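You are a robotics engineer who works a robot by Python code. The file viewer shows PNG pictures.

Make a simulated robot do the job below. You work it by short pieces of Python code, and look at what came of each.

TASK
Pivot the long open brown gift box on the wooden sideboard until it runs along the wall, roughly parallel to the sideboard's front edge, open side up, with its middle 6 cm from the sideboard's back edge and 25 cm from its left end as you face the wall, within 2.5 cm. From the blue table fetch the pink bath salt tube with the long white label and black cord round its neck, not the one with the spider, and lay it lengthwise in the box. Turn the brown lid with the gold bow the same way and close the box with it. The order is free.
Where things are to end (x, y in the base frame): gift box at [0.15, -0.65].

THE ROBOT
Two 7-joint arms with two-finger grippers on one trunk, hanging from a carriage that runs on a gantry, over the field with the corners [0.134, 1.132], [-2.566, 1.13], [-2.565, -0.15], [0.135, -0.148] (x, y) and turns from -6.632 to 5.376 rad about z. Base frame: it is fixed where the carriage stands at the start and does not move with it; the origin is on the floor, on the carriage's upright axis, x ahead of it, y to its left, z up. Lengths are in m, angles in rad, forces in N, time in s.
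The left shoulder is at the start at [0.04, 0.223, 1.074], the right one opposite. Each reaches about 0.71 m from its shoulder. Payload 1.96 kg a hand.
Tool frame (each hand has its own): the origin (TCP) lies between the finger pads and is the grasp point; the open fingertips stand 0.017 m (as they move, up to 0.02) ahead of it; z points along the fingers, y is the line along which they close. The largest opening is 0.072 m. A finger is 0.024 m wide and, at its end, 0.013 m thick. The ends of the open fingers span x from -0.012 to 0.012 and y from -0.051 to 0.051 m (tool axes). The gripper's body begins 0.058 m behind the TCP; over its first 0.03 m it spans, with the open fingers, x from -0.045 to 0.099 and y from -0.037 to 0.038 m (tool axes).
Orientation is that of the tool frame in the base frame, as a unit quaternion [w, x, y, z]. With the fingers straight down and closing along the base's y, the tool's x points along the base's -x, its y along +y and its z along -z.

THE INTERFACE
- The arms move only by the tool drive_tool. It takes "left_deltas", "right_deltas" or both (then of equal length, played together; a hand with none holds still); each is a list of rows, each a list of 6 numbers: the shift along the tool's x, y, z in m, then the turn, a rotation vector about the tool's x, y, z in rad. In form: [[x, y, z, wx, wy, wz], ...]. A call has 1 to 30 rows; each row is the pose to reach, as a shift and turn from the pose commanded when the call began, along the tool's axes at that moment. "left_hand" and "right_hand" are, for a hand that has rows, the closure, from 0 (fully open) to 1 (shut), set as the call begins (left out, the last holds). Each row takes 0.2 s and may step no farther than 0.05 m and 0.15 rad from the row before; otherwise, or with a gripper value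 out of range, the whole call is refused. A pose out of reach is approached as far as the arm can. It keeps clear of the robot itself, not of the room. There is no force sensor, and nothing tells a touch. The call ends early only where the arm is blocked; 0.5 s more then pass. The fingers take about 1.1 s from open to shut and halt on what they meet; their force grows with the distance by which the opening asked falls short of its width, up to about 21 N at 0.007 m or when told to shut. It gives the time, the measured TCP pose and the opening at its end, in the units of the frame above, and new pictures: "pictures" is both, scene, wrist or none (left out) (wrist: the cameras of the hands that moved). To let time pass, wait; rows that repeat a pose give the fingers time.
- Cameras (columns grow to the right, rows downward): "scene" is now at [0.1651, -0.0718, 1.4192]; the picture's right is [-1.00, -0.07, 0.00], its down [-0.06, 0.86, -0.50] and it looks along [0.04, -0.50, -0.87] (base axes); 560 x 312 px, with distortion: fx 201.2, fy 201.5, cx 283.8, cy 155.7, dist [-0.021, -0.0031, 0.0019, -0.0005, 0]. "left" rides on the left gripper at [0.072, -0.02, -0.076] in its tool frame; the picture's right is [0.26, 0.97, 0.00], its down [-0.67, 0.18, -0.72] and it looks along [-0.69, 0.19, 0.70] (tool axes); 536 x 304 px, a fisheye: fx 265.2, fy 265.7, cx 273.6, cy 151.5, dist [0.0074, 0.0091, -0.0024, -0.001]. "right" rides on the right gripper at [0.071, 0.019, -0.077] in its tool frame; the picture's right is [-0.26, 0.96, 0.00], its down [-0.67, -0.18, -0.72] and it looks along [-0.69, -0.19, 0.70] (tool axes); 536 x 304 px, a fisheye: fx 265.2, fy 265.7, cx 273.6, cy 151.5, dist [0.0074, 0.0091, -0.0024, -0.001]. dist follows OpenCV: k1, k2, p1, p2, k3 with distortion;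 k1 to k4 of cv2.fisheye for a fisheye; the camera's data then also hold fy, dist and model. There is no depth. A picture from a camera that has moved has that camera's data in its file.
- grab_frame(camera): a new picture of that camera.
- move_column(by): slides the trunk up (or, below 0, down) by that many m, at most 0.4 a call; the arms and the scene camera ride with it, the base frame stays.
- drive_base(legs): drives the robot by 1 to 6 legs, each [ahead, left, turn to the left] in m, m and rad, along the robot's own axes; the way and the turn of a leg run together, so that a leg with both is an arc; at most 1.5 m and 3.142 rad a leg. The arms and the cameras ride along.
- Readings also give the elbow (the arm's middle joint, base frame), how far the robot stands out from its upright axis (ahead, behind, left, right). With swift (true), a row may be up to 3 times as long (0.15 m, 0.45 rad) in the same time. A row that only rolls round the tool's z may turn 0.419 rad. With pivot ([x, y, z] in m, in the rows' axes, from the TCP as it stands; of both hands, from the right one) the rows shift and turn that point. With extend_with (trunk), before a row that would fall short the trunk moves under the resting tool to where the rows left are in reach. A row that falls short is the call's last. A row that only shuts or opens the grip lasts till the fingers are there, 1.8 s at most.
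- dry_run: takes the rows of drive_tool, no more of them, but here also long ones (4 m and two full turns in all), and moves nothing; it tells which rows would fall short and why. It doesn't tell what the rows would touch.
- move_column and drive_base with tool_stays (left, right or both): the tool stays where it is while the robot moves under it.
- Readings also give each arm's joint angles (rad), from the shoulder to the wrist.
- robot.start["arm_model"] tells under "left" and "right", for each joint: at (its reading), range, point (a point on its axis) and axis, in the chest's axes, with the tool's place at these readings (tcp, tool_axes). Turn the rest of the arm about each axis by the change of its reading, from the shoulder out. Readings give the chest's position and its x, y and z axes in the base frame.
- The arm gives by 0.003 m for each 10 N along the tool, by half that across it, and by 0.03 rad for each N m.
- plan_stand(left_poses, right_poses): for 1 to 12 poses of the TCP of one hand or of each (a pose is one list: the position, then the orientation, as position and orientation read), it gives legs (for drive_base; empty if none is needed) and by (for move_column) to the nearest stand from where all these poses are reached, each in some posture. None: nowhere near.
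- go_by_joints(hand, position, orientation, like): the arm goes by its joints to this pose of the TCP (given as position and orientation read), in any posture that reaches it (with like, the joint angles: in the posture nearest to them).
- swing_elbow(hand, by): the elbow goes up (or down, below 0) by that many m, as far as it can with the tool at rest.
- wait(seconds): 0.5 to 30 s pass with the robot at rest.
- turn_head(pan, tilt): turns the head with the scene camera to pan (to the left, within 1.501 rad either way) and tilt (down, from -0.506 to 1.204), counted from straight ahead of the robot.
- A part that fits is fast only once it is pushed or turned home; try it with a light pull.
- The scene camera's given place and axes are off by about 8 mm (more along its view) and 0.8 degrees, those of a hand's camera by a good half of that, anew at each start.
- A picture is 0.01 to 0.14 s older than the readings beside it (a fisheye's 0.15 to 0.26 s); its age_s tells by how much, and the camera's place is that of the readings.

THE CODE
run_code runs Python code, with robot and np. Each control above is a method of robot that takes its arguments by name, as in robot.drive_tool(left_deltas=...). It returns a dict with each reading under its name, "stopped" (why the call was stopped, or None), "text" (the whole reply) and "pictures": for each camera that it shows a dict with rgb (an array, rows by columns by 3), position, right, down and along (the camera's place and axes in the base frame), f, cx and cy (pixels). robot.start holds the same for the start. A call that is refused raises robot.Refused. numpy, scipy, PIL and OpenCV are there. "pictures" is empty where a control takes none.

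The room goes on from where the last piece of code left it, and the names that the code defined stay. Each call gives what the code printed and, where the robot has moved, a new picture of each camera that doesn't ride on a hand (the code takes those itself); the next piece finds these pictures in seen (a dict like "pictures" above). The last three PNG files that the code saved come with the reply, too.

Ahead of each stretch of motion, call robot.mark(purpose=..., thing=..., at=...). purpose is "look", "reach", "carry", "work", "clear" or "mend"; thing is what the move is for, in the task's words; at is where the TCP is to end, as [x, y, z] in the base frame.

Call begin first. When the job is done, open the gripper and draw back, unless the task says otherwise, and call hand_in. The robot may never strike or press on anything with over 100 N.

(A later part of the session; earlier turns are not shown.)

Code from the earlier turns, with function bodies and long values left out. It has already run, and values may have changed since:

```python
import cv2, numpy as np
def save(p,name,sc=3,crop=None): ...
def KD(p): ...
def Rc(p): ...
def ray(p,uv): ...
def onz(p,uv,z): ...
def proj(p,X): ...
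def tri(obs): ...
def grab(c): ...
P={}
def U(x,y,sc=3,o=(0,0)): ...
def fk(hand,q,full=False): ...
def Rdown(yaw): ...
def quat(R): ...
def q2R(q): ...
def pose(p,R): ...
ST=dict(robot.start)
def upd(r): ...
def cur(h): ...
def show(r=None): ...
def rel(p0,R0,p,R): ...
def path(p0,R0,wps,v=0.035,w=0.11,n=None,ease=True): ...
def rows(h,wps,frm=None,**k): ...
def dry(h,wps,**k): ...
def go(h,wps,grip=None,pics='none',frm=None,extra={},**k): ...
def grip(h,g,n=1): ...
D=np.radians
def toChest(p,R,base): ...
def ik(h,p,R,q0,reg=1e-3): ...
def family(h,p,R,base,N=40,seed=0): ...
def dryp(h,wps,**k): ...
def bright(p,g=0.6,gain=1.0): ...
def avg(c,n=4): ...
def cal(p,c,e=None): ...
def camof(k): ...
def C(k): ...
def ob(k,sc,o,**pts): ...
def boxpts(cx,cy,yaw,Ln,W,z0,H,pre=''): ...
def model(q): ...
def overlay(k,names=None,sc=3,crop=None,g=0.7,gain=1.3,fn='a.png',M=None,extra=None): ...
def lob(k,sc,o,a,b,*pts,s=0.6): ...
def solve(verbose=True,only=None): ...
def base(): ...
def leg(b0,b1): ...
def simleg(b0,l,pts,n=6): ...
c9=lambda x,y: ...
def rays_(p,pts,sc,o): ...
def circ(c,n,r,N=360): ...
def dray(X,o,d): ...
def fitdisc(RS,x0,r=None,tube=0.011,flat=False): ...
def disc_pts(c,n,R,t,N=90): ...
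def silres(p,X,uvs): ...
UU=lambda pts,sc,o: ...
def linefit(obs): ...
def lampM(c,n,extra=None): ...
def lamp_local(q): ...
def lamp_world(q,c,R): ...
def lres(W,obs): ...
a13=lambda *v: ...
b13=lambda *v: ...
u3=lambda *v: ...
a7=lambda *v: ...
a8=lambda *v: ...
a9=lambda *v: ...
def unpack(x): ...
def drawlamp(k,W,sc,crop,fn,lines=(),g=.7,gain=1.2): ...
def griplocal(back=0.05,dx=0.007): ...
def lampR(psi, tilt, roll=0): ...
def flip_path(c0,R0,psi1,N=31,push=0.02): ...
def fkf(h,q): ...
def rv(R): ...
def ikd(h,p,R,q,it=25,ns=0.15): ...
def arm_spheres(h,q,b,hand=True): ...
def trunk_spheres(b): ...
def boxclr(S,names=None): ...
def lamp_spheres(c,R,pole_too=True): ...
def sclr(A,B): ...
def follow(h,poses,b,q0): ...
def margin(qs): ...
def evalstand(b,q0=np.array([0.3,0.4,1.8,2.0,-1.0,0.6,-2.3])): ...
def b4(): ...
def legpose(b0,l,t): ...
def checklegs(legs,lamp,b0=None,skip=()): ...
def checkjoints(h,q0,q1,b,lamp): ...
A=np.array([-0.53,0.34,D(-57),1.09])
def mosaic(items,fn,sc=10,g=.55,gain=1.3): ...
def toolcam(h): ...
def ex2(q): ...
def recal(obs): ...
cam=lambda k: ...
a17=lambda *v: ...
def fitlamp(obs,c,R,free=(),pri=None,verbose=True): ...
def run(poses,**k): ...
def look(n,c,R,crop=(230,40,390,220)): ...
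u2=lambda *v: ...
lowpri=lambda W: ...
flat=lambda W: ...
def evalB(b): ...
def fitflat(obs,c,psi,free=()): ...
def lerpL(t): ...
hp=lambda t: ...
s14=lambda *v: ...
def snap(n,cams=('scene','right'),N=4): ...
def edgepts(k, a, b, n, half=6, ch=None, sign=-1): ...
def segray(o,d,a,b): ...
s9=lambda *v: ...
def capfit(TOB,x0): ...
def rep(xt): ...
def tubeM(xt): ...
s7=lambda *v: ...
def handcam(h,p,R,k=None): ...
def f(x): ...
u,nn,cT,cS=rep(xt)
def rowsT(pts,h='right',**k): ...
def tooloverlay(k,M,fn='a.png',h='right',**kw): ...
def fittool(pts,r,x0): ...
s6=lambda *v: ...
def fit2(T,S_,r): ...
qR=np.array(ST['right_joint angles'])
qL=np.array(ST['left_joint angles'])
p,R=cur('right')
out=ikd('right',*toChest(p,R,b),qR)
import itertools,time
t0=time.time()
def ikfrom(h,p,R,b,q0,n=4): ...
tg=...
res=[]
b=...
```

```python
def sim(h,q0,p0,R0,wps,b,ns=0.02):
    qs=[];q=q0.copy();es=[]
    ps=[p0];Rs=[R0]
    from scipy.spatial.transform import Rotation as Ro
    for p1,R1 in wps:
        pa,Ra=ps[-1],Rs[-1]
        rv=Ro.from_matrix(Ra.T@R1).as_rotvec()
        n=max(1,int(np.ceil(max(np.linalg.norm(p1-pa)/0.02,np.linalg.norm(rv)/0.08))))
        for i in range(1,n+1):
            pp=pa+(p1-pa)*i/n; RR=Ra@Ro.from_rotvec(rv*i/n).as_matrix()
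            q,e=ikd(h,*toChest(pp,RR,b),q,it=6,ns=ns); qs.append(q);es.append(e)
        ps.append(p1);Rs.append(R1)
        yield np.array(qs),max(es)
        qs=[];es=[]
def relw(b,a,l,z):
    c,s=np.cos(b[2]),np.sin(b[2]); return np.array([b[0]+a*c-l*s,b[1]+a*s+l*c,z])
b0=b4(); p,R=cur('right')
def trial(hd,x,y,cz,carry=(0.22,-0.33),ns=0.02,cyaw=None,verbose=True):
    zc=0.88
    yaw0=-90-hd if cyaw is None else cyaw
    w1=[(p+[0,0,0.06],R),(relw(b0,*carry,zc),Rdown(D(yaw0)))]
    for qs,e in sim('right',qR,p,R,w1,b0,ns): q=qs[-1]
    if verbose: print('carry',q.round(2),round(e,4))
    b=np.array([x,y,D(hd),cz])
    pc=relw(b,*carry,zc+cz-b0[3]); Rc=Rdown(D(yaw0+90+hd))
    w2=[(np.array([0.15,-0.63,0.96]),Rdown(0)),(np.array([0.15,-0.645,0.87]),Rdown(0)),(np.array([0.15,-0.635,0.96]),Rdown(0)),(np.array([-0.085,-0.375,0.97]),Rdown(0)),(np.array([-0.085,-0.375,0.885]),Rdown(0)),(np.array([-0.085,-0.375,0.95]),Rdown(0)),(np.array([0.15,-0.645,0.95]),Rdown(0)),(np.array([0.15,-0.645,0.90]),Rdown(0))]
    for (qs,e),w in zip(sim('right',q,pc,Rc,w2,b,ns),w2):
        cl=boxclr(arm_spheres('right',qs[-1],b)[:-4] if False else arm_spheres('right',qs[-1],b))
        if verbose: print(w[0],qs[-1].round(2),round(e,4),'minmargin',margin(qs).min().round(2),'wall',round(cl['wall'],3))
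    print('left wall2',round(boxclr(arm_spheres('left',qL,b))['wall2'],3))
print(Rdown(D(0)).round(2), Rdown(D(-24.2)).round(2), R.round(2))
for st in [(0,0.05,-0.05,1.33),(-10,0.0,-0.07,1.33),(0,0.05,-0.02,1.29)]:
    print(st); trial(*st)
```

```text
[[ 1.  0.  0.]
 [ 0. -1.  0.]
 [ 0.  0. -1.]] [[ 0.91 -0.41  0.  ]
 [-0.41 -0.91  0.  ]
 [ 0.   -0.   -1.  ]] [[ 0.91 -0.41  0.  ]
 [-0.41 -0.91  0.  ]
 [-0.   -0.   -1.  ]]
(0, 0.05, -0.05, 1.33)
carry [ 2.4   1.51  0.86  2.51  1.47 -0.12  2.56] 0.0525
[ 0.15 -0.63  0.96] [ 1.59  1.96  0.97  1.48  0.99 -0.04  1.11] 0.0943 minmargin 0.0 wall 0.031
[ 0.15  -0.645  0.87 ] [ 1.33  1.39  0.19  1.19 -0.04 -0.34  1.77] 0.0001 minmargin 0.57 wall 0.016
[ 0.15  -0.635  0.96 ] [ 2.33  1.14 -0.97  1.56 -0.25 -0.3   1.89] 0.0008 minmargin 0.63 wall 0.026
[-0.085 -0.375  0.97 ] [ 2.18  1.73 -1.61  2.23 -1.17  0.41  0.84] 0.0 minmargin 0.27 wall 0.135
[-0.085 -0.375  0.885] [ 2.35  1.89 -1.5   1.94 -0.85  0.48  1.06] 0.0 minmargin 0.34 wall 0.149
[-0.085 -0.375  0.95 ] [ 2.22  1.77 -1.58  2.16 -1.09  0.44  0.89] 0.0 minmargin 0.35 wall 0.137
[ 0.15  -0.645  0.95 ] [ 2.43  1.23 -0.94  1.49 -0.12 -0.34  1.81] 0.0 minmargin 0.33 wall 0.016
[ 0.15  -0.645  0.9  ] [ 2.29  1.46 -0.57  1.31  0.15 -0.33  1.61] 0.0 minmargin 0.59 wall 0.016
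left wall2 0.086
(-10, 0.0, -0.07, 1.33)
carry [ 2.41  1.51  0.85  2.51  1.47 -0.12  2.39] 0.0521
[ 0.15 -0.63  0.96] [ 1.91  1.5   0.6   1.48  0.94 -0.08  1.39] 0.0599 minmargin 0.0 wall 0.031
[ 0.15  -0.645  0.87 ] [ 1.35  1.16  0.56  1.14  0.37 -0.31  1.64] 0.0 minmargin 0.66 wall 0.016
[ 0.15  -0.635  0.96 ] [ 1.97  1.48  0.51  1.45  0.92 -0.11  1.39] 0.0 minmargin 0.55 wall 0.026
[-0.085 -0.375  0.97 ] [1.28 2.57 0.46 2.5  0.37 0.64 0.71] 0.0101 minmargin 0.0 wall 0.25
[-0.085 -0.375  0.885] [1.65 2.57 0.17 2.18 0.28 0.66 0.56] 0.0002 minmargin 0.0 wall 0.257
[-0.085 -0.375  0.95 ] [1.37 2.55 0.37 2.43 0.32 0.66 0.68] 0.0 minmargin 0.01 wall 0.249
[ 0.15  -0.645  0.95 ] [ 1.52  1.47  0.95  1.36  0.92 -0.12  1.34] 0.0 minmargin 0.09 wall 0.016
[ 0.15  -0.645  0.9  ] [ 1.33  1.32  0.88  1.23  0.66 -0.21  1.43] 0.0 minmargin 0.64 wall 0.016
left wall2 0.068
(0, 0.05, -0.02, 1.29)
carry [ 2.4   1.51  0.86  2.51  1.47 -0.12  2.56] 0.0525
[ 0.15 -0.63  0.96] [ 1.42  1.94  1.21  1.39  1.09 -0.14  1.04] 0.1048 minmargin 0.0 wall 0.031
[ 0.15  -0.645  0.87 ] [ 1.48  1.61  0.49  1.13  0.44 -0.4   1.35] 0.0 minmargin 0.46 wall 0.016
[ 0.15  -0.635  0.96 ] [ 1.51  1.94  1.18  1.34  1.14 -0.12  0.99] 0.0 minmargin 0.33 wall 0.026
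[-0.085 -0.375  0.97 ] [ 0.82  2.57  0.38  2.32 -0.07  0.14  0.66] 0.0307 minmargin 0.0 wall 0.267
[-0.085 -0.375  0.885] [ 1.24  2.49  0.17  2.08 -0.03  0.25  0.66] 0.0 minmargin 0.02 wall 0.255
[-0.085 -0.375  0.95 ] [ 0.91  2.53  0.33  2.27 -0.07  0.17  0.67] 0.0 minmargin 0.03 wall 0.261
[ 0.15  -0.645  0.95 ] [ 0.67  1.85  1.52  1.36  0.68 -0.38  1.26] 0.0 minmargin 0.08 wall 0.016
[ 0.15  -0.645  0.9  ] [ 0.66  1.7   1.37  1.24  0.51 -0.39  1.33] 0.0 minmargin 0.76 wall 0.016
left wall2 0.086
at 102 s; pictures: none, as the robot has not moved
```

```python
def trial2(hd,x,y,cz,carry,zc=0.86,ns=0.02):
    yaw0=-90-hd
    w1=[(p+[0,0,0.055],R),(relw(b0,*carry,zc),Rdown(D(yaw0)))]
    for qs,e in sim('right',qR,p,R,w1,b0,ns): q=qs[-1]; print(' carry',q.round(2),round(e,4),margin(qs).min().round(2))
    b=np.array([x,y,D(hd),cz])
    pc=relw(b,*carry,zc+cz-b0[3]); Rc=Rdown(0)
    print(' arrive',pc.round(3))
    w2=[(np.array([0.15,-0.63,0.94]),Rdown(0)),(np.array([0.15,-0.645,0.87]),Rdown(0)),(np.array([0.15,-0.635,0.96]),Rdown(0)),(np.array([0.15,-0.55,0.97]),Rdown(0)),(np.array([0.15,-0.55,0.885]),Rdown(0))]
    for (qs,e),w in zip(sim('right',q,pc,Rc,w2,b,ns),w2):
        cl=boxclr(arm_spheres('right',qs[-1],b))
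        print(' ',w[0],qs[-1].round(2),round(e,4),'minmargin',margin(qs).min().round(2),'wall',round(cl['wall'],3))
    print(' left wall2',round(boxclr(arm_spheres('left',qL,b))['wall2'],3))
for st in [(-20,-0.05,-0.125,1.24,(0.33,-0.33)),(-15,-0.03,-0.125,1.24,(0.31,-0.35)),(-25,-0.07,-0.135,1.22,(0.36,-0.30))]:
    print(st); trial2(*st)
```

```text
(-20, -0.05, -0.125, 1.24, (0.33, -0.33))
 carry [ 1.9   0.41  1.    1.8   1.08 -0.21  1.77] 0.0 0.38
 carry [ 2.13  1.1   0.86  2.    1.28 -0.13  2.06] 0.0 0.18
 arrive [ 0.147 -0.548  1.001]
  [ 0.15 -0.63  0.94] [ 1.94  1.08  0.76  1.6   1.08 -0.15  1.71] 0.0 minmargin 0.21 wall 0.031
  [ 0.15  -0.645  0.87 ] [ 1.69  0.99  0.74  1.4   0.85 -0.18  1.67] 0.0 minmargin 0.44 wall 0.016
  [ 0.15  -0.635  0.96 ] [ 2.01  1.1   0.76  1.61  1.14 -0.18  1.69] 0.0 minmargin 0.32 wall 0.026
  [ 0.15 -0.55  0.97] [ 2.03  1.08  0.83  1.96  1.19 -0.08  2.04] 0.0 minmargin 0.28 wall 0.059
  [ 0.15  -0.55   0.885] [1.76 0.99 0.78 1.8  0.93 0.04 1.99] 0.0 minmargin 0.33 wall 0.063
 left wall2 0.062
(-15, -0.03, -0.125, 1.24, (0.31, -0.35))
 carry [ 1.9   0.41  1.    1.8   1.08 -0.21  1.77] 0.0 0.38
 carry [ 2.18  1.22  0.84  2.05  1.34 -0.1   2.08] 0.0 0.12
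 arrive [ 0.179 -0.543  1.001]
  [ 0.15 -0.63  0.94] [ 2.07  1.35  0.71  1.74  1.19 -0.04  1.65] 0.0 minmargin 0.14 wall 0.031
  [ 0.15  -0.645  0.87 ] [ 1.79  1.22  0.66  1.55  0.87 -0.09  1.63] 0.0 minmargin 0.36 wall 0.016
  [ 0.15  -0.635  0.96 ] [ 2.15  1.37  0.72  1.73  1.27 -0.06  1.63] 0.0 minmargin 0.19 wall 0.026
  [ 0.15 -0.55  0.97] [2.15 1.34 0.76 2.1  1.3  0.01 2.02] 0.0 minmargin 0.16 wall 0.049
  [ 0.15  -0.55   0.885] [1.85 1.21 0.67 1.95 0.94 0.12 1.96] 0.0 minmargin 0.23 wall 0.051
 left wall2 0.068
(-25, -0.07, -0.135, 1.22, (0.36, -0.3))
 carry [ 1.9   0.41  1.    1.8   1.08 -0.21  1.77] 0.0 0.38
 carry [ 2.06  0.93  0.9   1.9   1.23 -0.18  2.04] 0.0 0.24
 arrive [ 0.129 -0.559  0.981]
  [ 0.15 -0.63  0.94] [ 1.91  0.86  0.82  1.5   1.09 -0.25  1.76] 0.0 minmargin 0.26 wall 0.031
  [ 0.15  -0.645  0.87 ] [ 1.69  0.79  0.79  1.31  0.91 -0.25  1.71] 0.0 minmargin 0.42 wall 0.016
  [ 0.15  -0.635  0.96 ] [ 1.96  0.86  0.82  1.5   1.14 -0.28  1.74] 0.0 minmargin 0.33 wall 0.026
  [ 0.15 -0.55  0.97] [ 1.99  0.85  0.92  1.84  1.18 -0.18  2.07] 0.0 minmargin 0.28 wall 0.067
  [ 0.15  -0.55   0.885] [ 1.75  0.79  0.86  1.71  0.98 -0.05  2.03] 0.0 minmargin 0.32 wall 0.069
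 left wall2 0.06
at 102 s; pictures: none, as the robot has not moved
```

```python
b0=b4(); p,R=cur('right')
pc=relw(b0,0.35,-0.29,0.865); Rc=Rdown(D(-65))
wps=[(p+[0,0,0.06],R),(p+[-0.02,0.008,0.08],R),(pc,Rc)]
print(pc); print(dry('right',wps))
robot.mark(purpose='reach',thing='pink bath salt tube with the long white label',at=[float(v) for v in p])
grip('right',1.0)
print(ST['right_width'])
if 0.021<ST['right_width']<0.027:
    robot.mark(purpose='carry',thing='pink bath salt tube with the long white label',at=[float(v) for v in pc])
    go('right',wps)
show()
snap(41,['right','scene'])
save(P['right41']['rgb'],'r41.png',2)
save(P['scene41']['rgb'],'s41.png',2)
```

```text
[-1.9733 -0.0709  0.865 ]
every row is in reach
None
0.0248
t 105.3 stopped None base [-1.6837, 0.2746, -1.568] chest [-1.6847, 0.2781, 1.1013]
left [-1.2721 -0.0207  0.967 ] yaw 10.4 z [ 0.0002 -0.002  -1.    ] w 0.072 q [2.946, 1.093, 0.25, 1.934, 1.417, -0.443, -2.454] elb [-1.2343, 0.1885, 1.22]
right [-1.9739 -0.0706  0.8667] yaw -65.1 z [-0.0028 -0.0006 -1.    ] w 0.0 q [2.105, 0.923, 0.867, 1.983, 1.21, -0.182, 2.119] elb [-2.101, 0.0772, 1.1746]
at 105 s; pictures: scene, r41.png, s41.png
```

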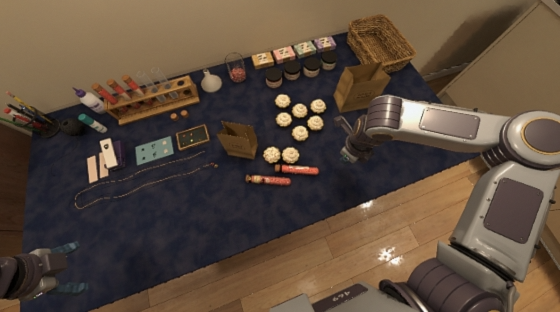

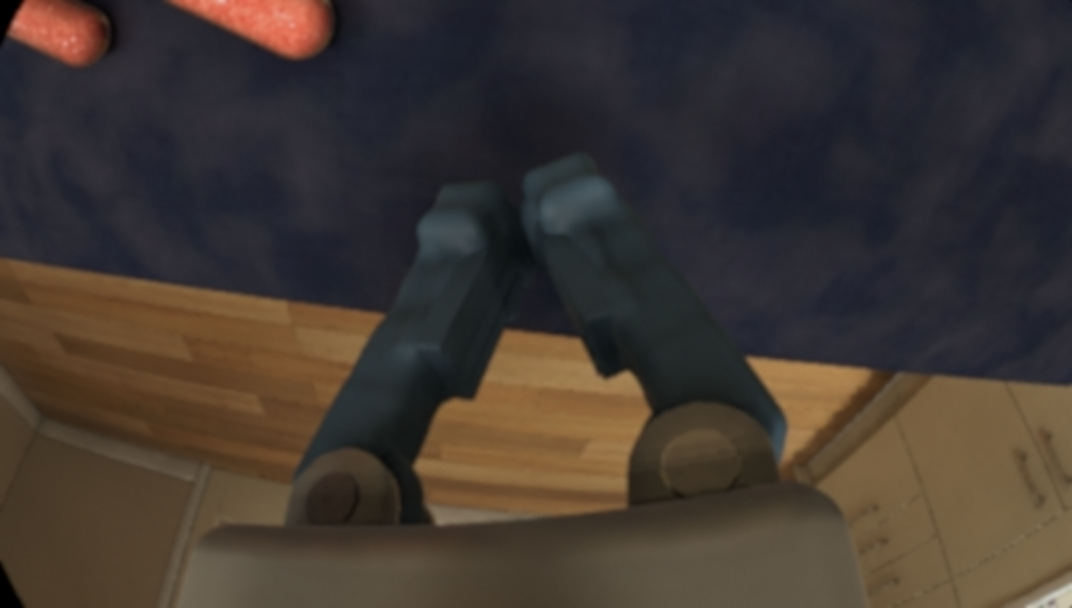

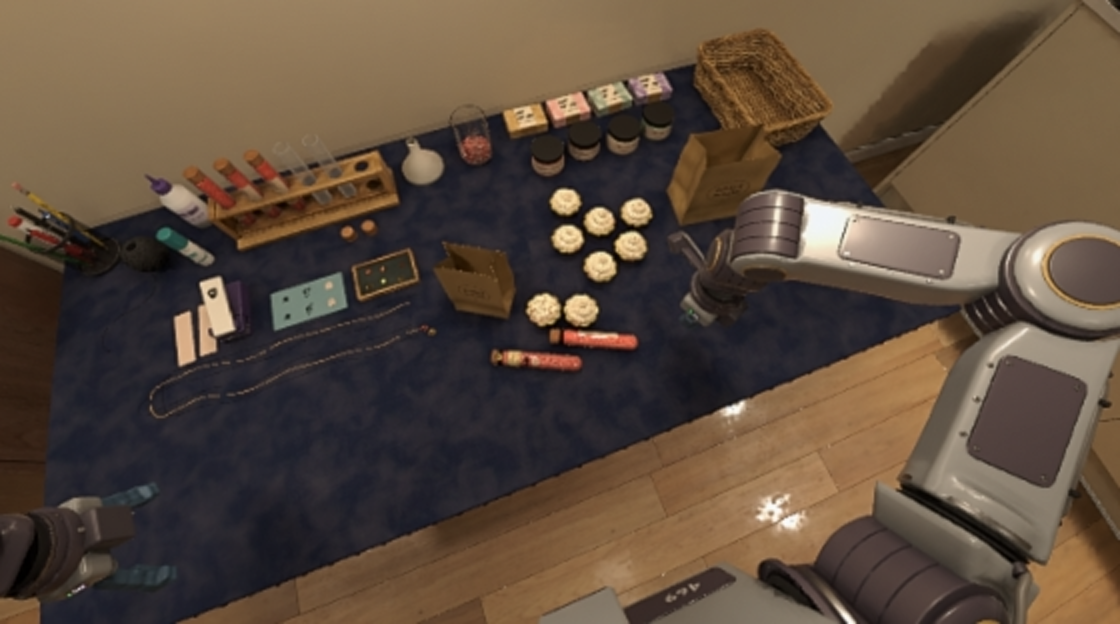

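```python
save(P['right39']['rgb'],'a.png',6,(160,0,360,170))
save(P['right40']['rgb'],'b.png',6,(160,55,360,230))
save(bright(P['right41']['rgb']),'c.png',6,(170,50,370,220))
```

```text
at 105 s; pictures: a.png, b.png, c.png
```

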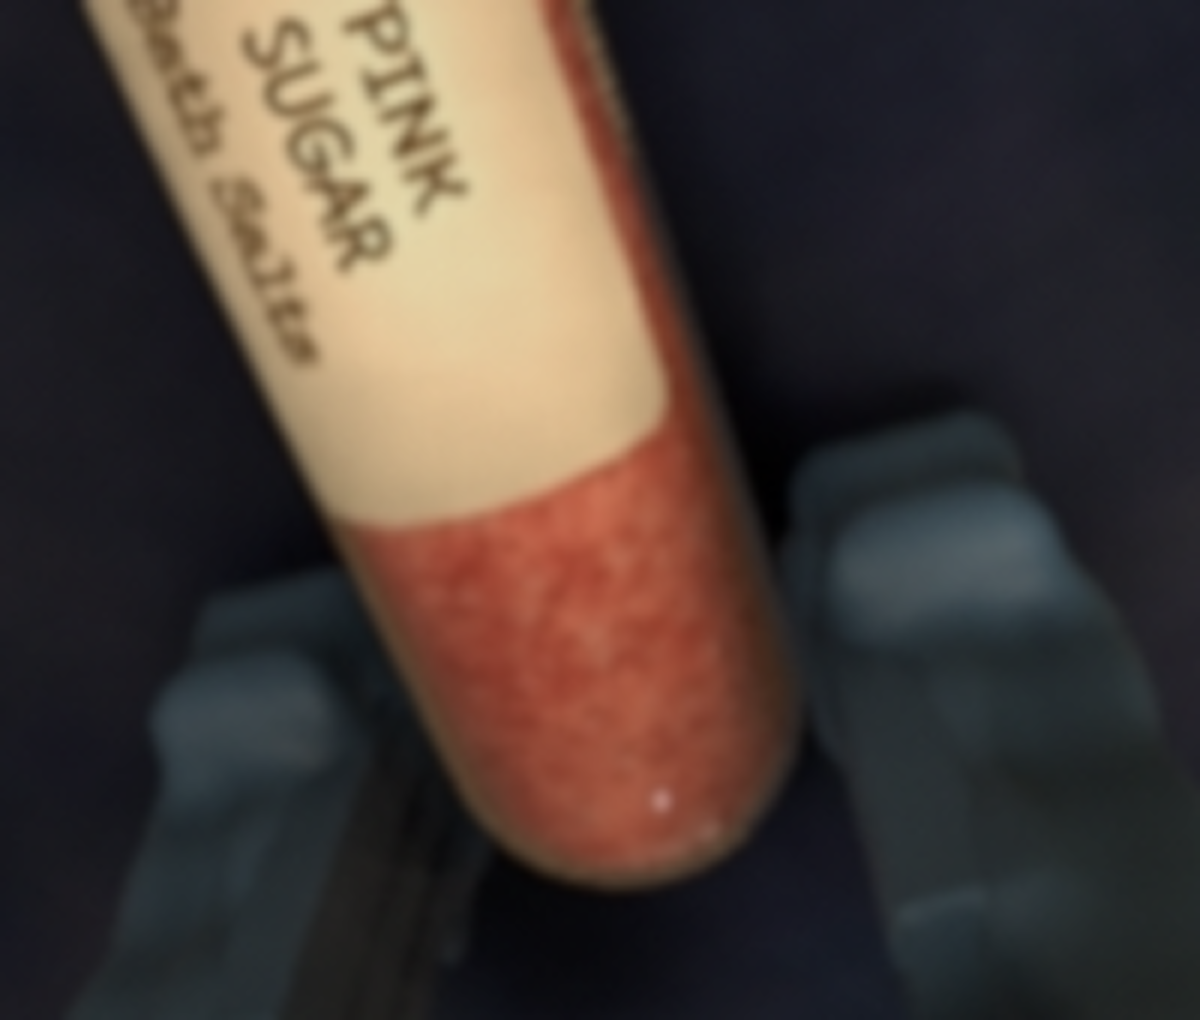

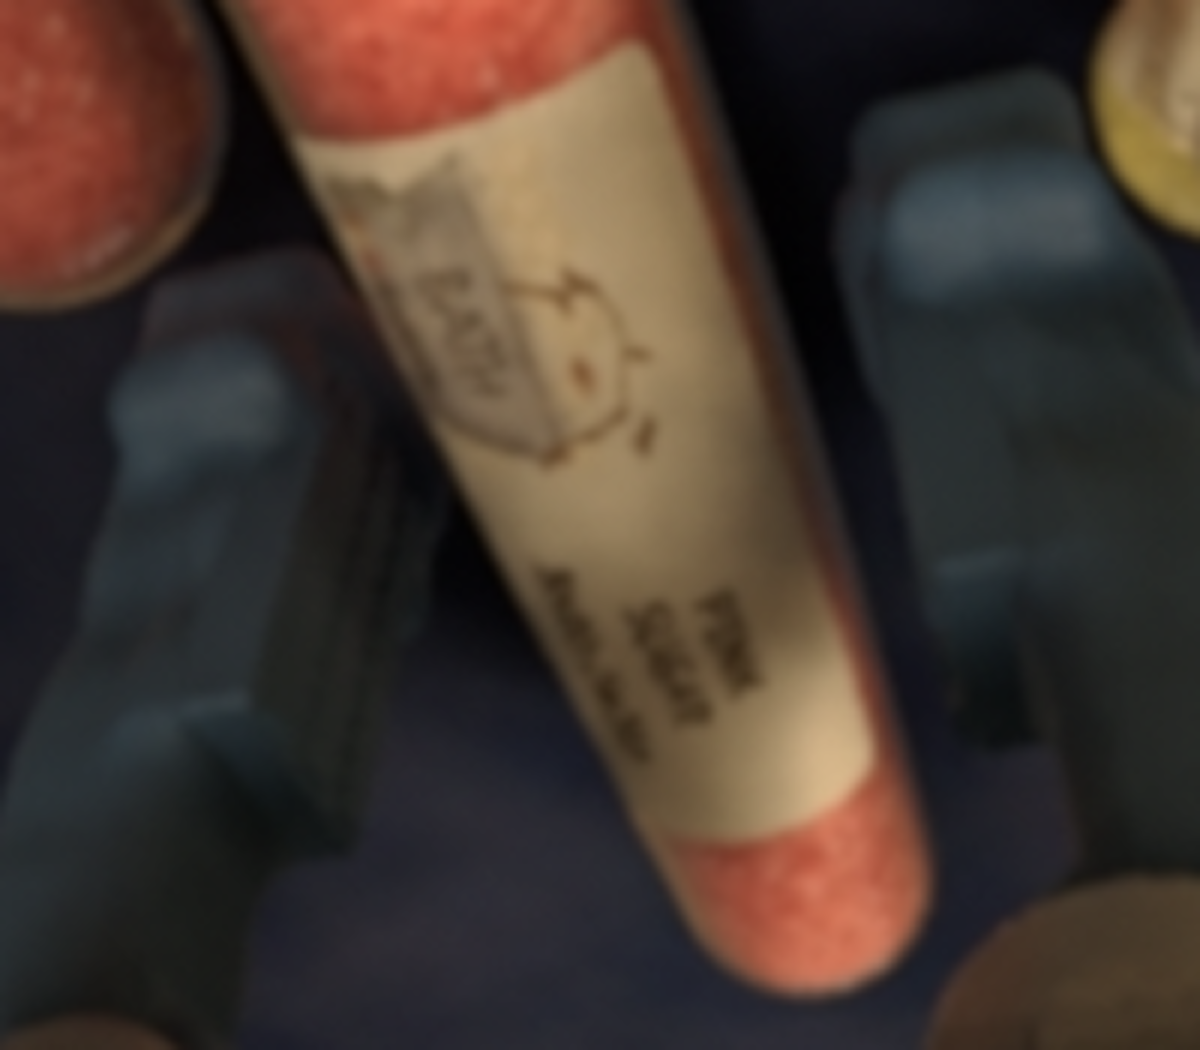

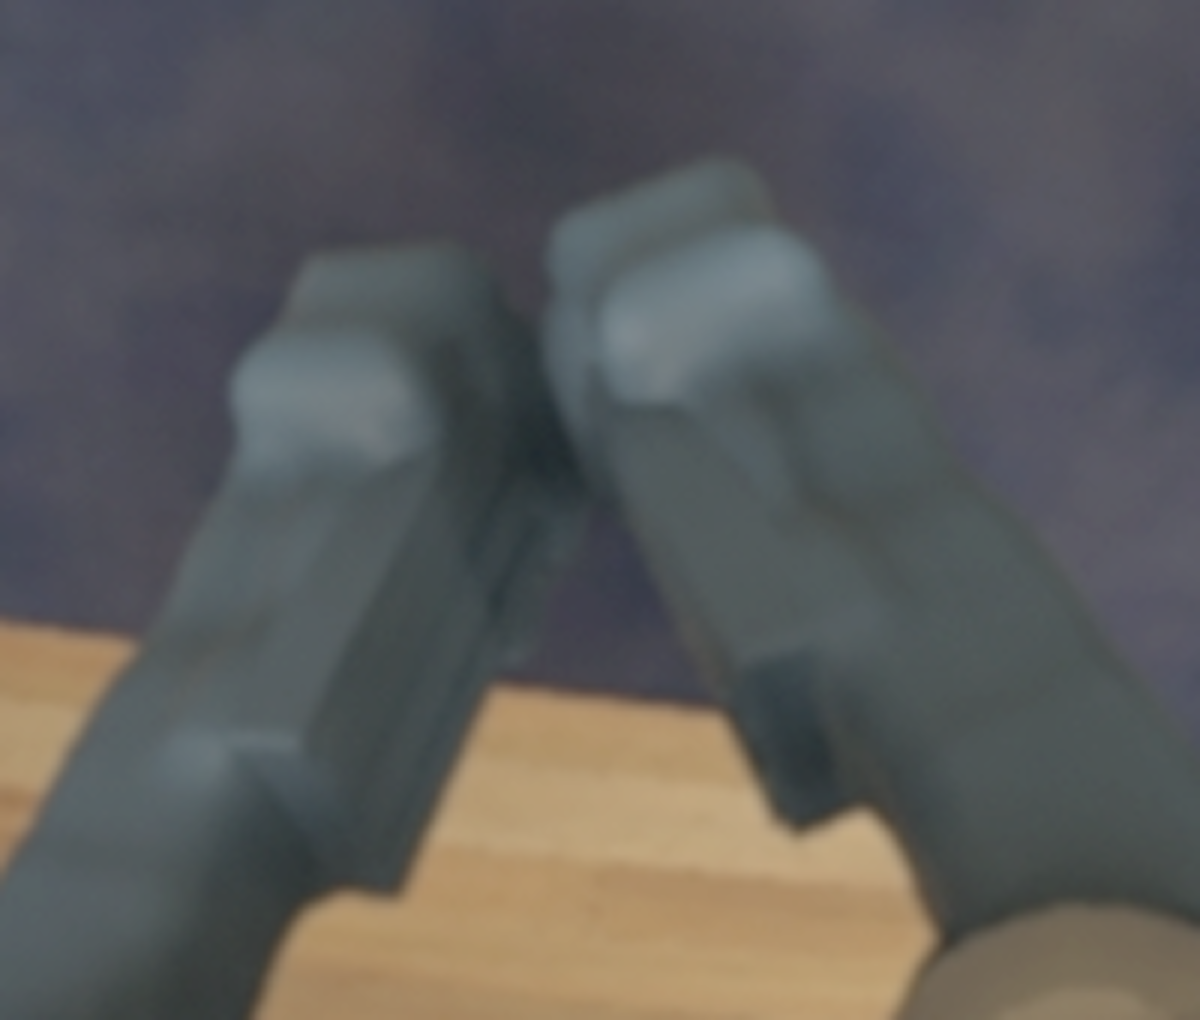

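```python
cT=C('rightT')
print({k:(np.round(v,4) if not isinstance(v,str) else v) for k,v in cT.items() if k!='rgb' and k!='tcp' and not isinstance(v,(dict,tuple))})
def shifted(c,d):
    c2=dict(c); c2['position']=np.array(c['position'])+d; return c2
A=[(665,410),(450,205),(370,262),(312,355),(360,15)]
B=[(872,765),(750,690),(700,722),(643,760),(715,597)]
for a,b_ in zip(A,B):
    ua=U(*a,6,(160,0)); ub=U(*b_,6,(160,55))
    print(tri([(shifted(cT,np.array([-0.064,0,0])),ua),(cT,ub)]))
# silhouettes -> axis for radius r
def nrm(c,uvs):
    r_=np.array([np.ravel(ray(c,u)) for u in uvs]); 
    return np.linalg.svd(r_)[2][-1]
print(ray(cT,U(665,410,6,(160,0))))
```

```text
Traceback (most recent call last):
  File "code99", line 1, in <module>
    cT=C('rightT')
  File "code15", line 8, in C
    def C(k): return cal(P[k],camof(k))
                     ~~~^^^^^^^^^^^^^^^
  File "code15", line 5, in cal
    R=Rc(p); q=dict(p); q['position']=np.array(p['position'])+R@e[:3]
TypeError: 'numpy.ndarray' object is not callable
at 105 s; pictures: none, as the robot has not moved
```

```python
import types,builtins,dis
def Rc(p): return np.array([p['right'],p['down'],p['along']],float).T
used={}
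def walk(co,name):
    for ins in dis.get_instructions(co):
        if ins.opname=='LOAD_GLOBAL': used.setdefault(ins.argval,set()).add(name)
    for k in co.co_consts:
        if isinstance(k,types.CodeType): walk(k,name)
for n_,f_ in list(globals().items()):
    if isinstance(f_,types.FunctionType) and f_.__code__.co_filename.startswith('code'): walk(f_.__code__,n_)
for n_,s_ in sorted(used.items()):
    if n_ in globals() and not callable(globals()[n_]) and not isinstance(globals()[n_],types.ModuleType): print(n_,type(globals()[n_]).__name__,sorted(s_)[:8])
print(used['Rc'])
cT=C('rightT'); print(cT['position'],Rc(cT).round(4))
print(proj(C('scene38'),np.array([-1.8184,-0.1005,0.77])))
```

```text
AM dict ['fk']
AMn dict ['fkf']
BOXES dict ['boxclr']
CAL dict ['cal', 'solve']
EXTRA list ['model']
HALF ndarray ['ikd']
Ht dict ['fit2', 'fittool']
LB list ['evalB']
LF tuple ['lerpL']
LL dict ['flip_path', 'griplocal', 'lamp_spheres']
LOBS list ['lob', 'solve']
LR float64 ['lampM']
LS list ['evalstand']
LU tuple ['lerpL']
MID ndarray ['ikd']
OBS list ['ob', 'solve']
P dict ['C', 'edgepts', 'handcam', 'look', 'mosaic', 'snap', 'solve', 'toolcam']
PAR dict ['overlay', 'solve']
PB list ['evalB']
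PRI list ['solve']
R ndarray ['trial', 'trial2']
RH0 Rotation ['unpack']
RNG ndarray ['family', 'ik', 'ikd', 'margin']
RT0 Rotation ['unpack']
RgU ndarray ['hp']
SH dict ['fitflat', 'fitlamp', 'look']
SIG dict ['solve']
ST dict ['b4', 'base', 'checklegs', 'cur', 'run', 'show', 'upd']
TP list ['evalstand']
Z tuple ['u2', 'u3']
ZT float ['fitflat', 'flat', 'flip_path', 'lowpri']
b0 ndarray ['trial', 'trial2']
bA ndarray ['evalB']
g2 ndarray ['hp']
nm list ['unpack']
p ndarray ['trial', 'trial2']
pole ndarray ['griplocal']
qL ndarray ['evalB', 'evalstand', 'trial', 'trial2']
qR ndarray ['evalB', 'trial', 'trial2']
robot Robot ['dry', 'dryp', 'go', 'grab', 'grip', 'rowsT', 'run']
used dict ['walk']
{'handcam', 'solve', 'ray', 'cal', 'proj'}
[ 0.0663  0.0227 -0.0727] [[-0.2662 -0.676  -0.6871]
 [ 0.9639 -0.1843 -0.1922]
 [ 0.0032 -0.7135  0.7007]]
[[294.8438 173.0994]]
at 105 s; pictures: none, as the robot has not moved
```

```python
def shifted(c,d):
    c2=dict(c); c2['position']=np.array(c['position'])+d; return c2
A_=[(665,410),(450,205),(370,262),(312,355),(360,15)]
B_=[(872,765),(750,690),(700,722),(643,760),(715,597)]
for a_,b_ in zip(A_,B_):
    ua=U(*a_,6,(160,0)); ub=U(*b_,6,(160,55))
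    print(tri([(shifted(cT,np.array([-0.064,0,0])),ua),(cT,ub)]))
def nrm(c,uvs):
    r_=np.array([np.ravel(ray(c,u)) for u in uvs]); 
    return np.linalg.svd(r_)[2][-1]
for name,o_,Lp,Rp in [('39',(160,0),[(85,10),(330,525),(450,775)],[(590,5),(730,430),(795,640)]),('40',(160,55),[(225,5),(440,445),(640,830)],[(672,5),(800,370),(905,760)])]:
    n1=nrm(cT,[U(*a,6,o_) for a in Lp]); n2=nrm(cT,[U(*a,6,o_) for a in Rp])
    if n1[1]<0:n1=-n1
    if n2[1]>0:n2=-n2
    ax=np.cross(n1,n2); ax/=np.linalg.norm(ax)*np.sign(ax[0])
    for r_ in [0.0124,0.0135,0.0145]:
        Xc=np.linalg.solve(np.array([n1,n2,[1,0,0]]),[n1@cT['position']+r_,n2@cT['position']+r_,0])
        print(name,ax.round(3),r_,Xc.round(4))
```

```text
(array([-0.0379,  0.01  ,  0.0082]), [np.float64(0.6002449444959802), np.float64(0.4078668669346484)])
(array([-0.0216,  0.0035,  0.0044]), [np.float64(0.7122100983915607), np.float64(0.48033403748975406)])
(array([-0.0229, -0.0009,  0.0032]), [np.float64(0.03109048595465152), np.float64(0.02095492144366685)])
(array([-0.0273, -0.0065,  0.0042]), [np.float64(0.7750657781817415), np.float64(0.5281951184731356)])
(array([-0.0105,  0.0033,  0.0036]), [np.float64(0.6300897093224296), np.float64(0.42863212474892487)])
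39 [ 0.999 -0.019  0.028] 0.0124 [0.     0.0008 0.0119]
39 [ 0.999 -0.019  0.028] 0.0135 [ 0.     -0.0012  0.0195]
39 [ 0.999 -0.019  0.028] 0.0145 [ 0.     -0.0031  0.0265]
40 [ 1.    -0.014  0.014] 0.0124 [ 0.     -0.0009  0.0144]
40 [ 1.    -0.014  0.014] 0.0135 [ 0.     -0.0031  0.0222]
40 [ 1.    -0.014  0.014] 0.0145 [ 0.     -0.0051  0.0293]
at 105 s; pictures: none, as the robot has not moved
```

```python
import cv2
from scipy.ndimage import gaussian_filter as gf, map_coordinates as mc
for k in range(31,42):
    kk='right%d'%k; t_=P[kk].get('tcp'); print(kk,np.round(t_[0],4) if t_ is not None else None, (np.degrees(np.arctan2(t_[1][1,0],t_[1][0,0])).round(1) if t_ is not None else None), np.round(C(kk)['position'],4))
def ortho(k,z,x0,x1,y0,y1,res=0.001):
    c=C(k); xs=np.arange(x0,x1,res); ys=np.arange(y0,y1,res)
    XX,YY=np.meshgrid(xs,ys); pts_=np.c_[XX.ravel(),YY.ravel(),np.full(XX.size,z)]
    uv=proj(c,pts_); img=np.asarray(P[k]['rgb'],float)
    o_=np.stack([mc(img[...,i],[uv[:,1],uv[:,0]],order=1,cval=0) for i in range(3)],-1)
    return o_.reshape(len(ys),len(xs),3)
ims=[ortho('right%d'%k,0.756,-2.02,-1.72,-0.22,0.1) for k in (38,39,40,41)]
mos=np.concatenate([np.concatenate(ims[:2],1),np.concatenate(ims[2:],1)],0)
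save(np.clip(mos*3,0,255).astype(np.uint8),'a.png',2)
```

```text
right31 [-2.0697 -0.1697  1.0114] -137.9 [-2.1124 -0.1149  1.0853]
right32 [-1.7997 -0.1148  0.8547] -24.7 [-1.7464 -0.1634  0.9271]
right33 [-1.8201 -0.0968  0.8099] -24.2 [-1.7692 -0.1442  0.8836]
right34 [-1.8256 -0.0942  0.7804] -24.2 [-1.7739 -0.1424  0.8534]
right35 [-1.8211 -0.0975  0.7801] -24.2 [-1.7703 -0.1454  0.8545]
right36 [-1.8185 -0.1005  0.7818] -24.2 [-1.7663 -0.1476  0.8559]
right37 [-1.8184 -0.1005  0.7817] -24.2 [-1.7662 -0.1475  0.8559]
right38 [-1.8184 -0.1005  0.7817] -24.2 [-1.7662 -0.1475  0.8559]
right39 [-1.8837 -0.0729  0.7828] -24.2 [-1.8318 -0.1212  0.8569]
right40 [-1.8252 -0.0989  0.7822] -24.2 [-1.775  -0.1454  0.8568]
right41 [-1.9739 -0.0706  0.8667] -65.1 [-1.9645 -0.1401  0.9399]
at 105 s; pictures: a.png
```

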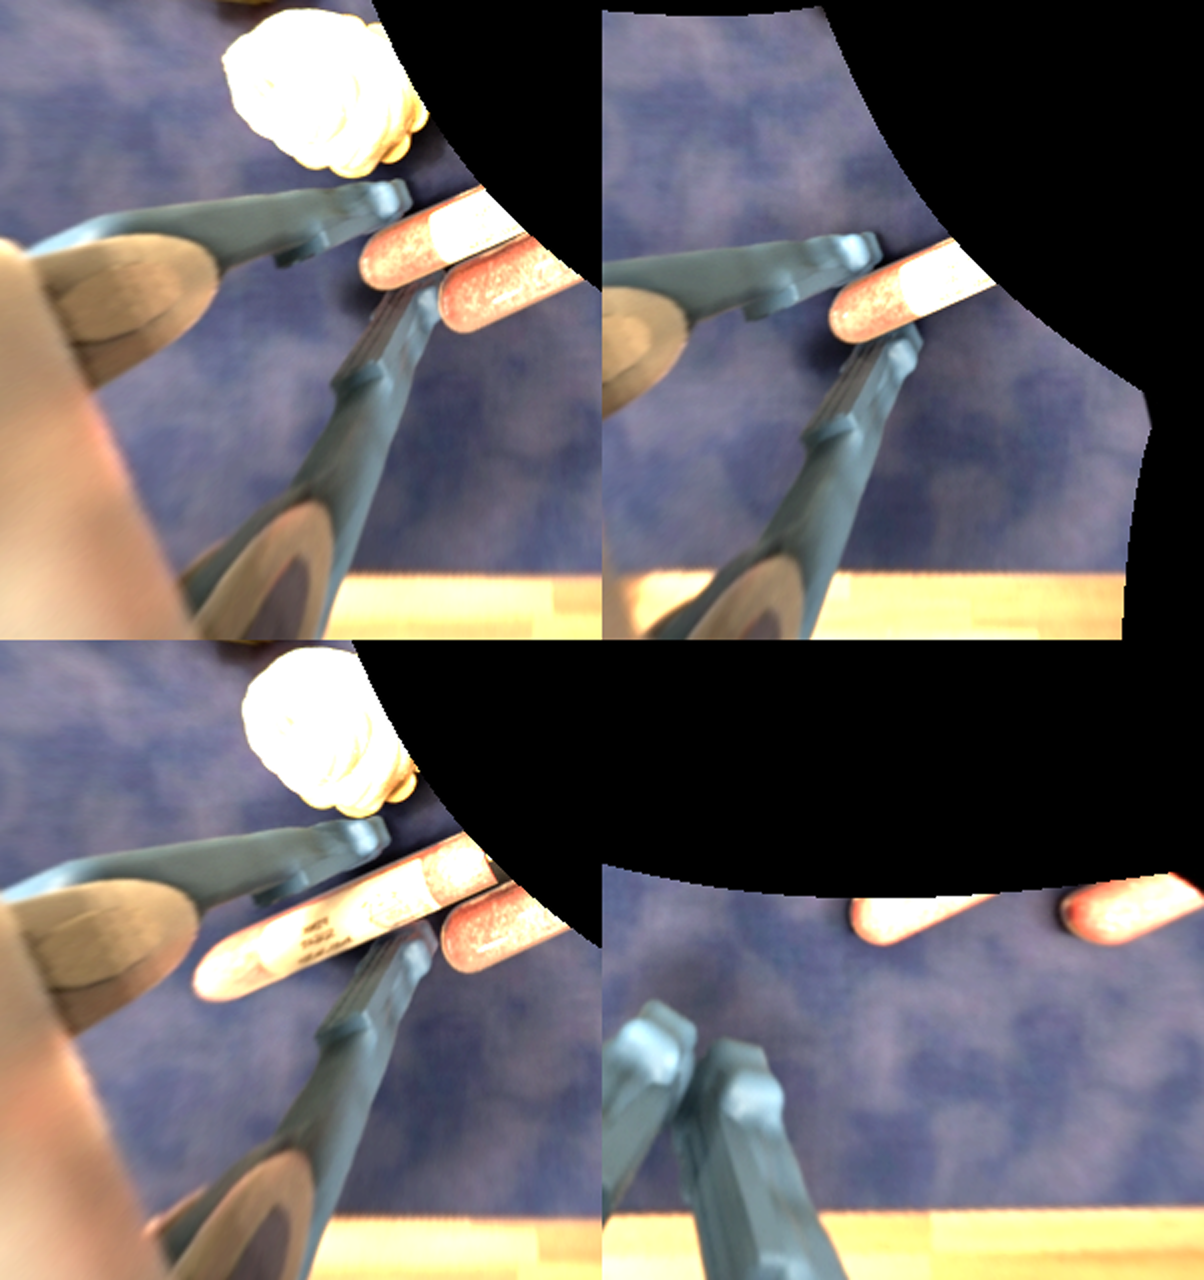

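```python
def band(im):
    g=np.log(im.mean(-1)+3); return gf(g,1.2)-gf(g,7)
def ncc(a,b,m=7):
    a=a[m:-m,m:-m];b=b[m:-m,m:-m];a=a-a.mean();b=b-b.mean();return float((a*b).sum()/np.sqrt((a*a).sum()*(b*b).sum()))
regs={'front':(-1.85,-1.77,-0.04,0.055),'back':(-2.01,-1.925,-0.21,-0.115)}
for ka,kb,rg in [('right39','right40','front'),('right38','right39','front'),('right40','right41','front'),('right39','right41','front'),('right38','right41','front'),('right39','right40','back'),('right38','right39','back'),('right32','right39','front'),('right32','right38','back')]:
    zs=np.arange(0.744,0.768,0.001)
    sc_=[ncc(band(ortho(ka,z,*regs[rg])),band(ortho(kb,z,*regs[rg]))) for z in zs]
    print(ka,kb,rg,zs[int(np.argmax(sc_))].round(3),round(max(sc_),2))
save(P['right34']['rgb'],'a.png',2);save(P['right35']['rgb'],'b.png',2);save(P['right33']['rgb'],'c.png',2)
```

```text
right39 right40 front 0.768 0.66
right38 right39 front 0.765 0.48
right40 right41 front 0.766 0.26
right39 right41 front 0.757 0.89
right38 right41 front 0.756 0.29
right39 right40 back 0.758 0.82
right38 right39 back 0.756 0.83
right32 right39 front 0.766 0.1
right32 right38 back 0.763 0.47
at 105 s; pictures: a.png, b.png, c.png
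```

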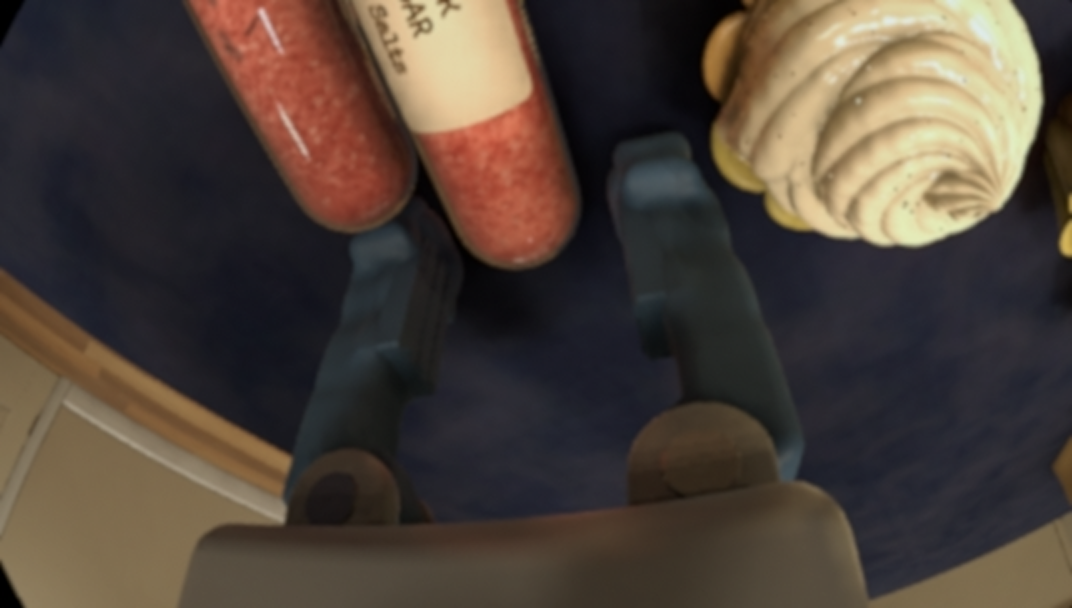

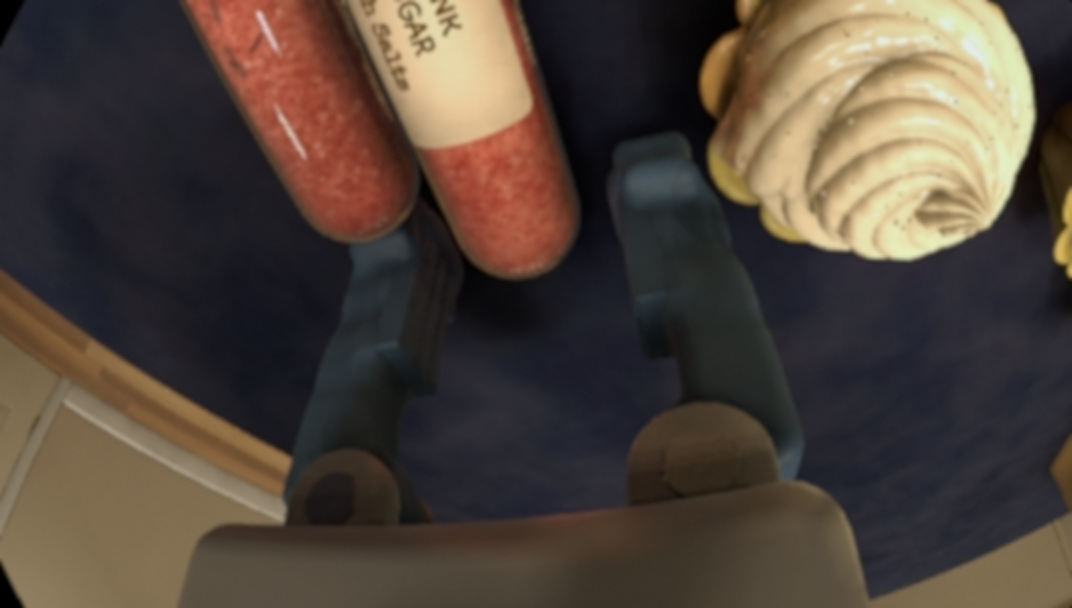

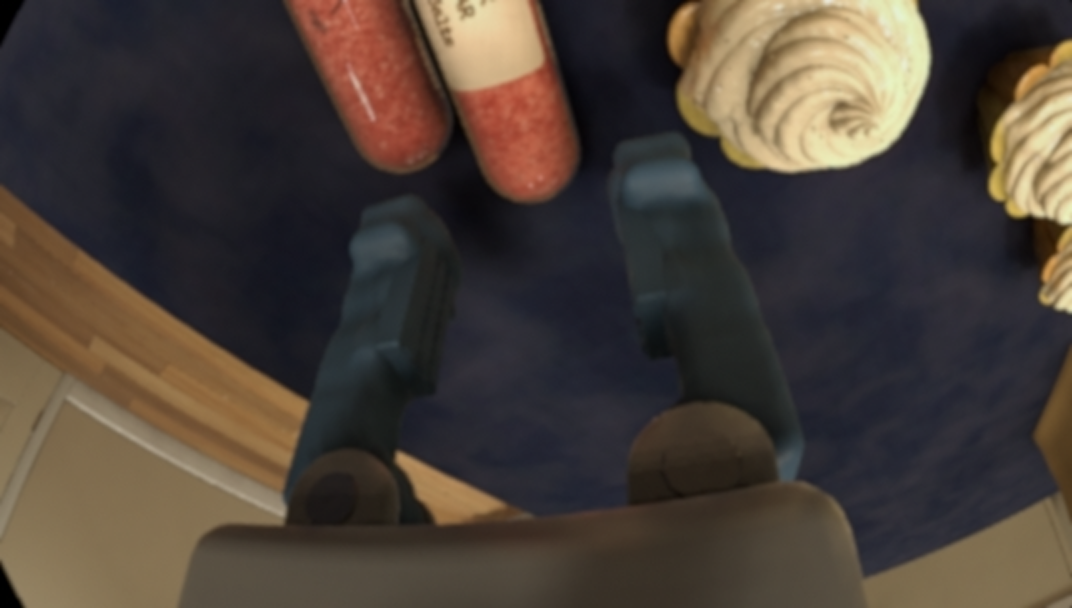

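```python
snap(42,['right','scene'],N=8)
ims=[ortho(k,0.770,-1.93,-1.63,-0.25,-0.02,0.0005) for k in ('scene40','scene42','right40','right42')]
from PIL import Image,ImageDraw
def grid(im,x0,y0,res,step=0.02):
    I=Image.fromarray(np.clip(im,0,255).astype(np.uint8)); d_=ImageDraw.Draw(I)
    for x in np.arange(np.ceil(x0/step)*step,x0+I.width*res,step):
        for y in np.arange(np.ceil(y0/step)*step,y0+I.height*res,step):
            u_,v_=(x-x0)/res,(y-y0)/res; d_.ellipse([u_-1,v_-1,u_+1,v_+1],fill=(0,255,0))
    return np.array(I)
ims=[grid(i*1.3,-1.93,-0.25,0.0005) for i in ims]
mos=np.concatenate([np.concatenate(ims[:2],1),np.concatenate(ims[2:],1)],0)
Image.fromarray(mos).save('a.png')
save(P['scene42']['rgb'],'b.png',10,(235,130,345,200))
```

```text
at 105 s; pictures: a.png, b.png
```

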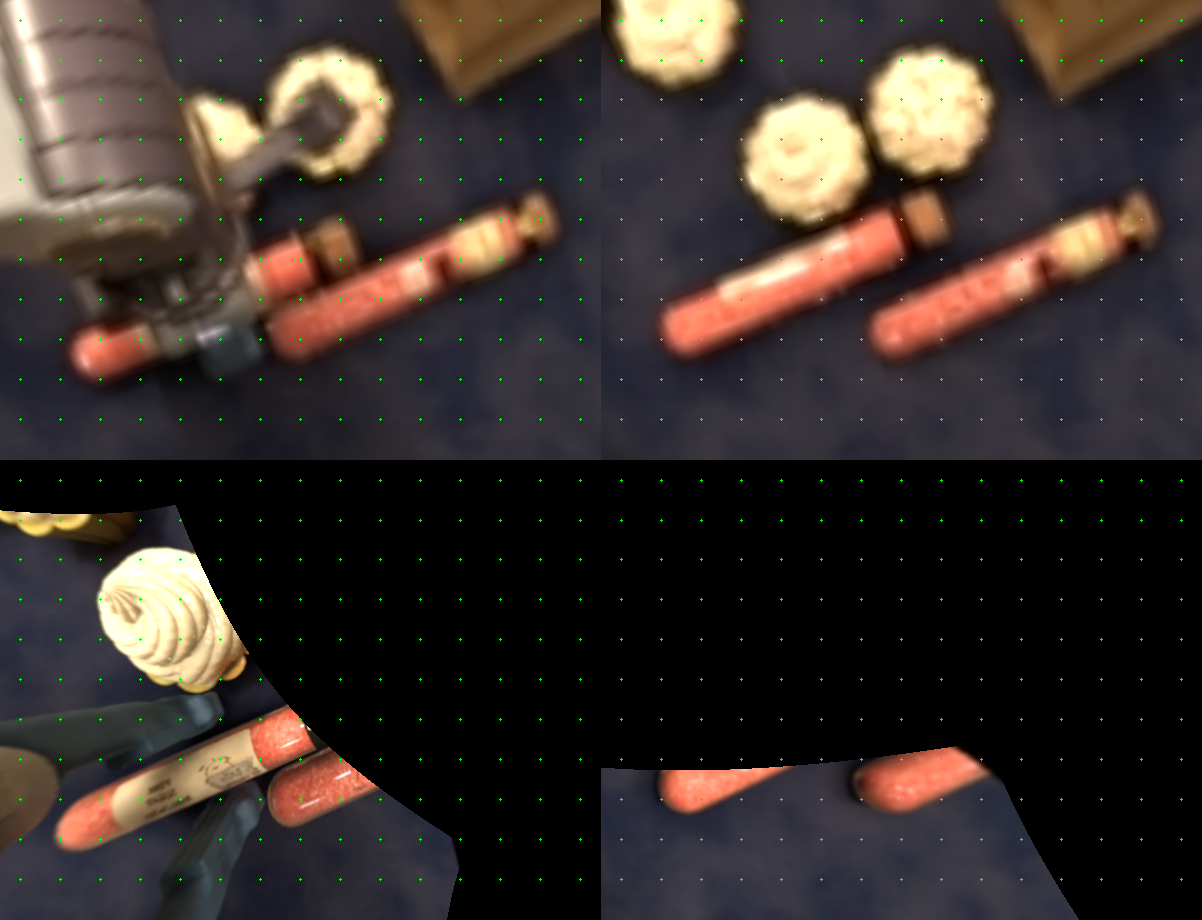

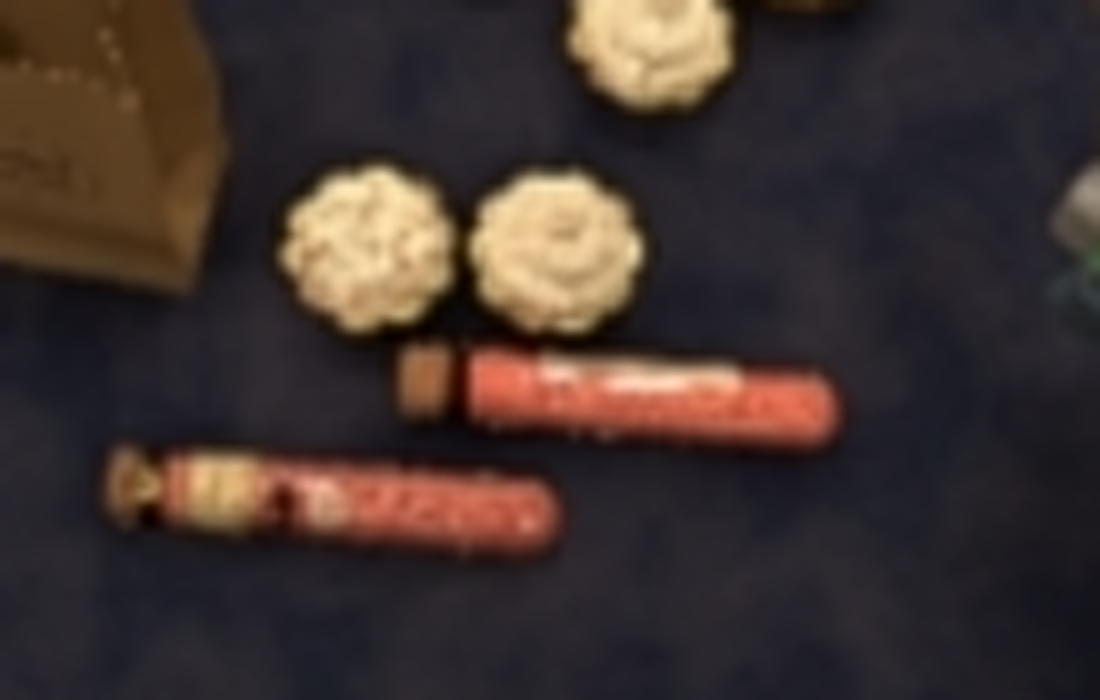

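```python
ud=np.array([np.cos(D(-23.8)),np.sin(D(-23.8)),0]); vd=np.array([ud[1],-ud[0],0])
end=np.array([-1.9005,-0.0825,0.77])
g=end+0.053*ud-0.002*vd; g[2]=0.815
Rg=Rdown(D(-23.8))
print(g,vd,Rg[:,1])
p,R=cur('right')
wps=[(np.array([g[0]-0.02,g[1]+0.008,0.85]),Rdown(D(-28))),(g,Rg)]
print(dry('right',wps))
robot.mark(purpose='mend',thing='pink bath salt tube with the long white label',at=[float(g[0]),float(g[1]),0.78])
go('right',wps,grip=0.5)
show()
snap(43,['right','scene'])
save(P['right43']['rgb'],'r43.png',2)
```

```text
[-1.8512 -0.1021  0.815 ] [-0.4035 -0.915   0.    ] [-0.4035 -0.915  -0.    ]
every row is in reach
None
t 107.5 stopped None base [-1.6837, 0.2746, -1.568] chest [-1.6847, 0.2781, 1.1013]
left [-1.2721 -0.0207  0.967 ] yaw 10.4 z [ 0.0022 -0.0018 -1.    ] w 0.072 q [2.946, 1.093, 0.25, 1.934, 1.417, -0.443, -2.454] elb [-1.2369, 0.1871, 1.2212]
right [-1.8516 -0.1017  0.8138] yaw -23.8 z [ 0.002  -0.0004 -1.    ] w 0.0359 q [1.888, 0.45, 0.899, 1.792, 0.995, -0.171, 1.71] elb [-2.0002, 0.0026, 1.1604]
at 108 s; pictures: scene, r43.png
```

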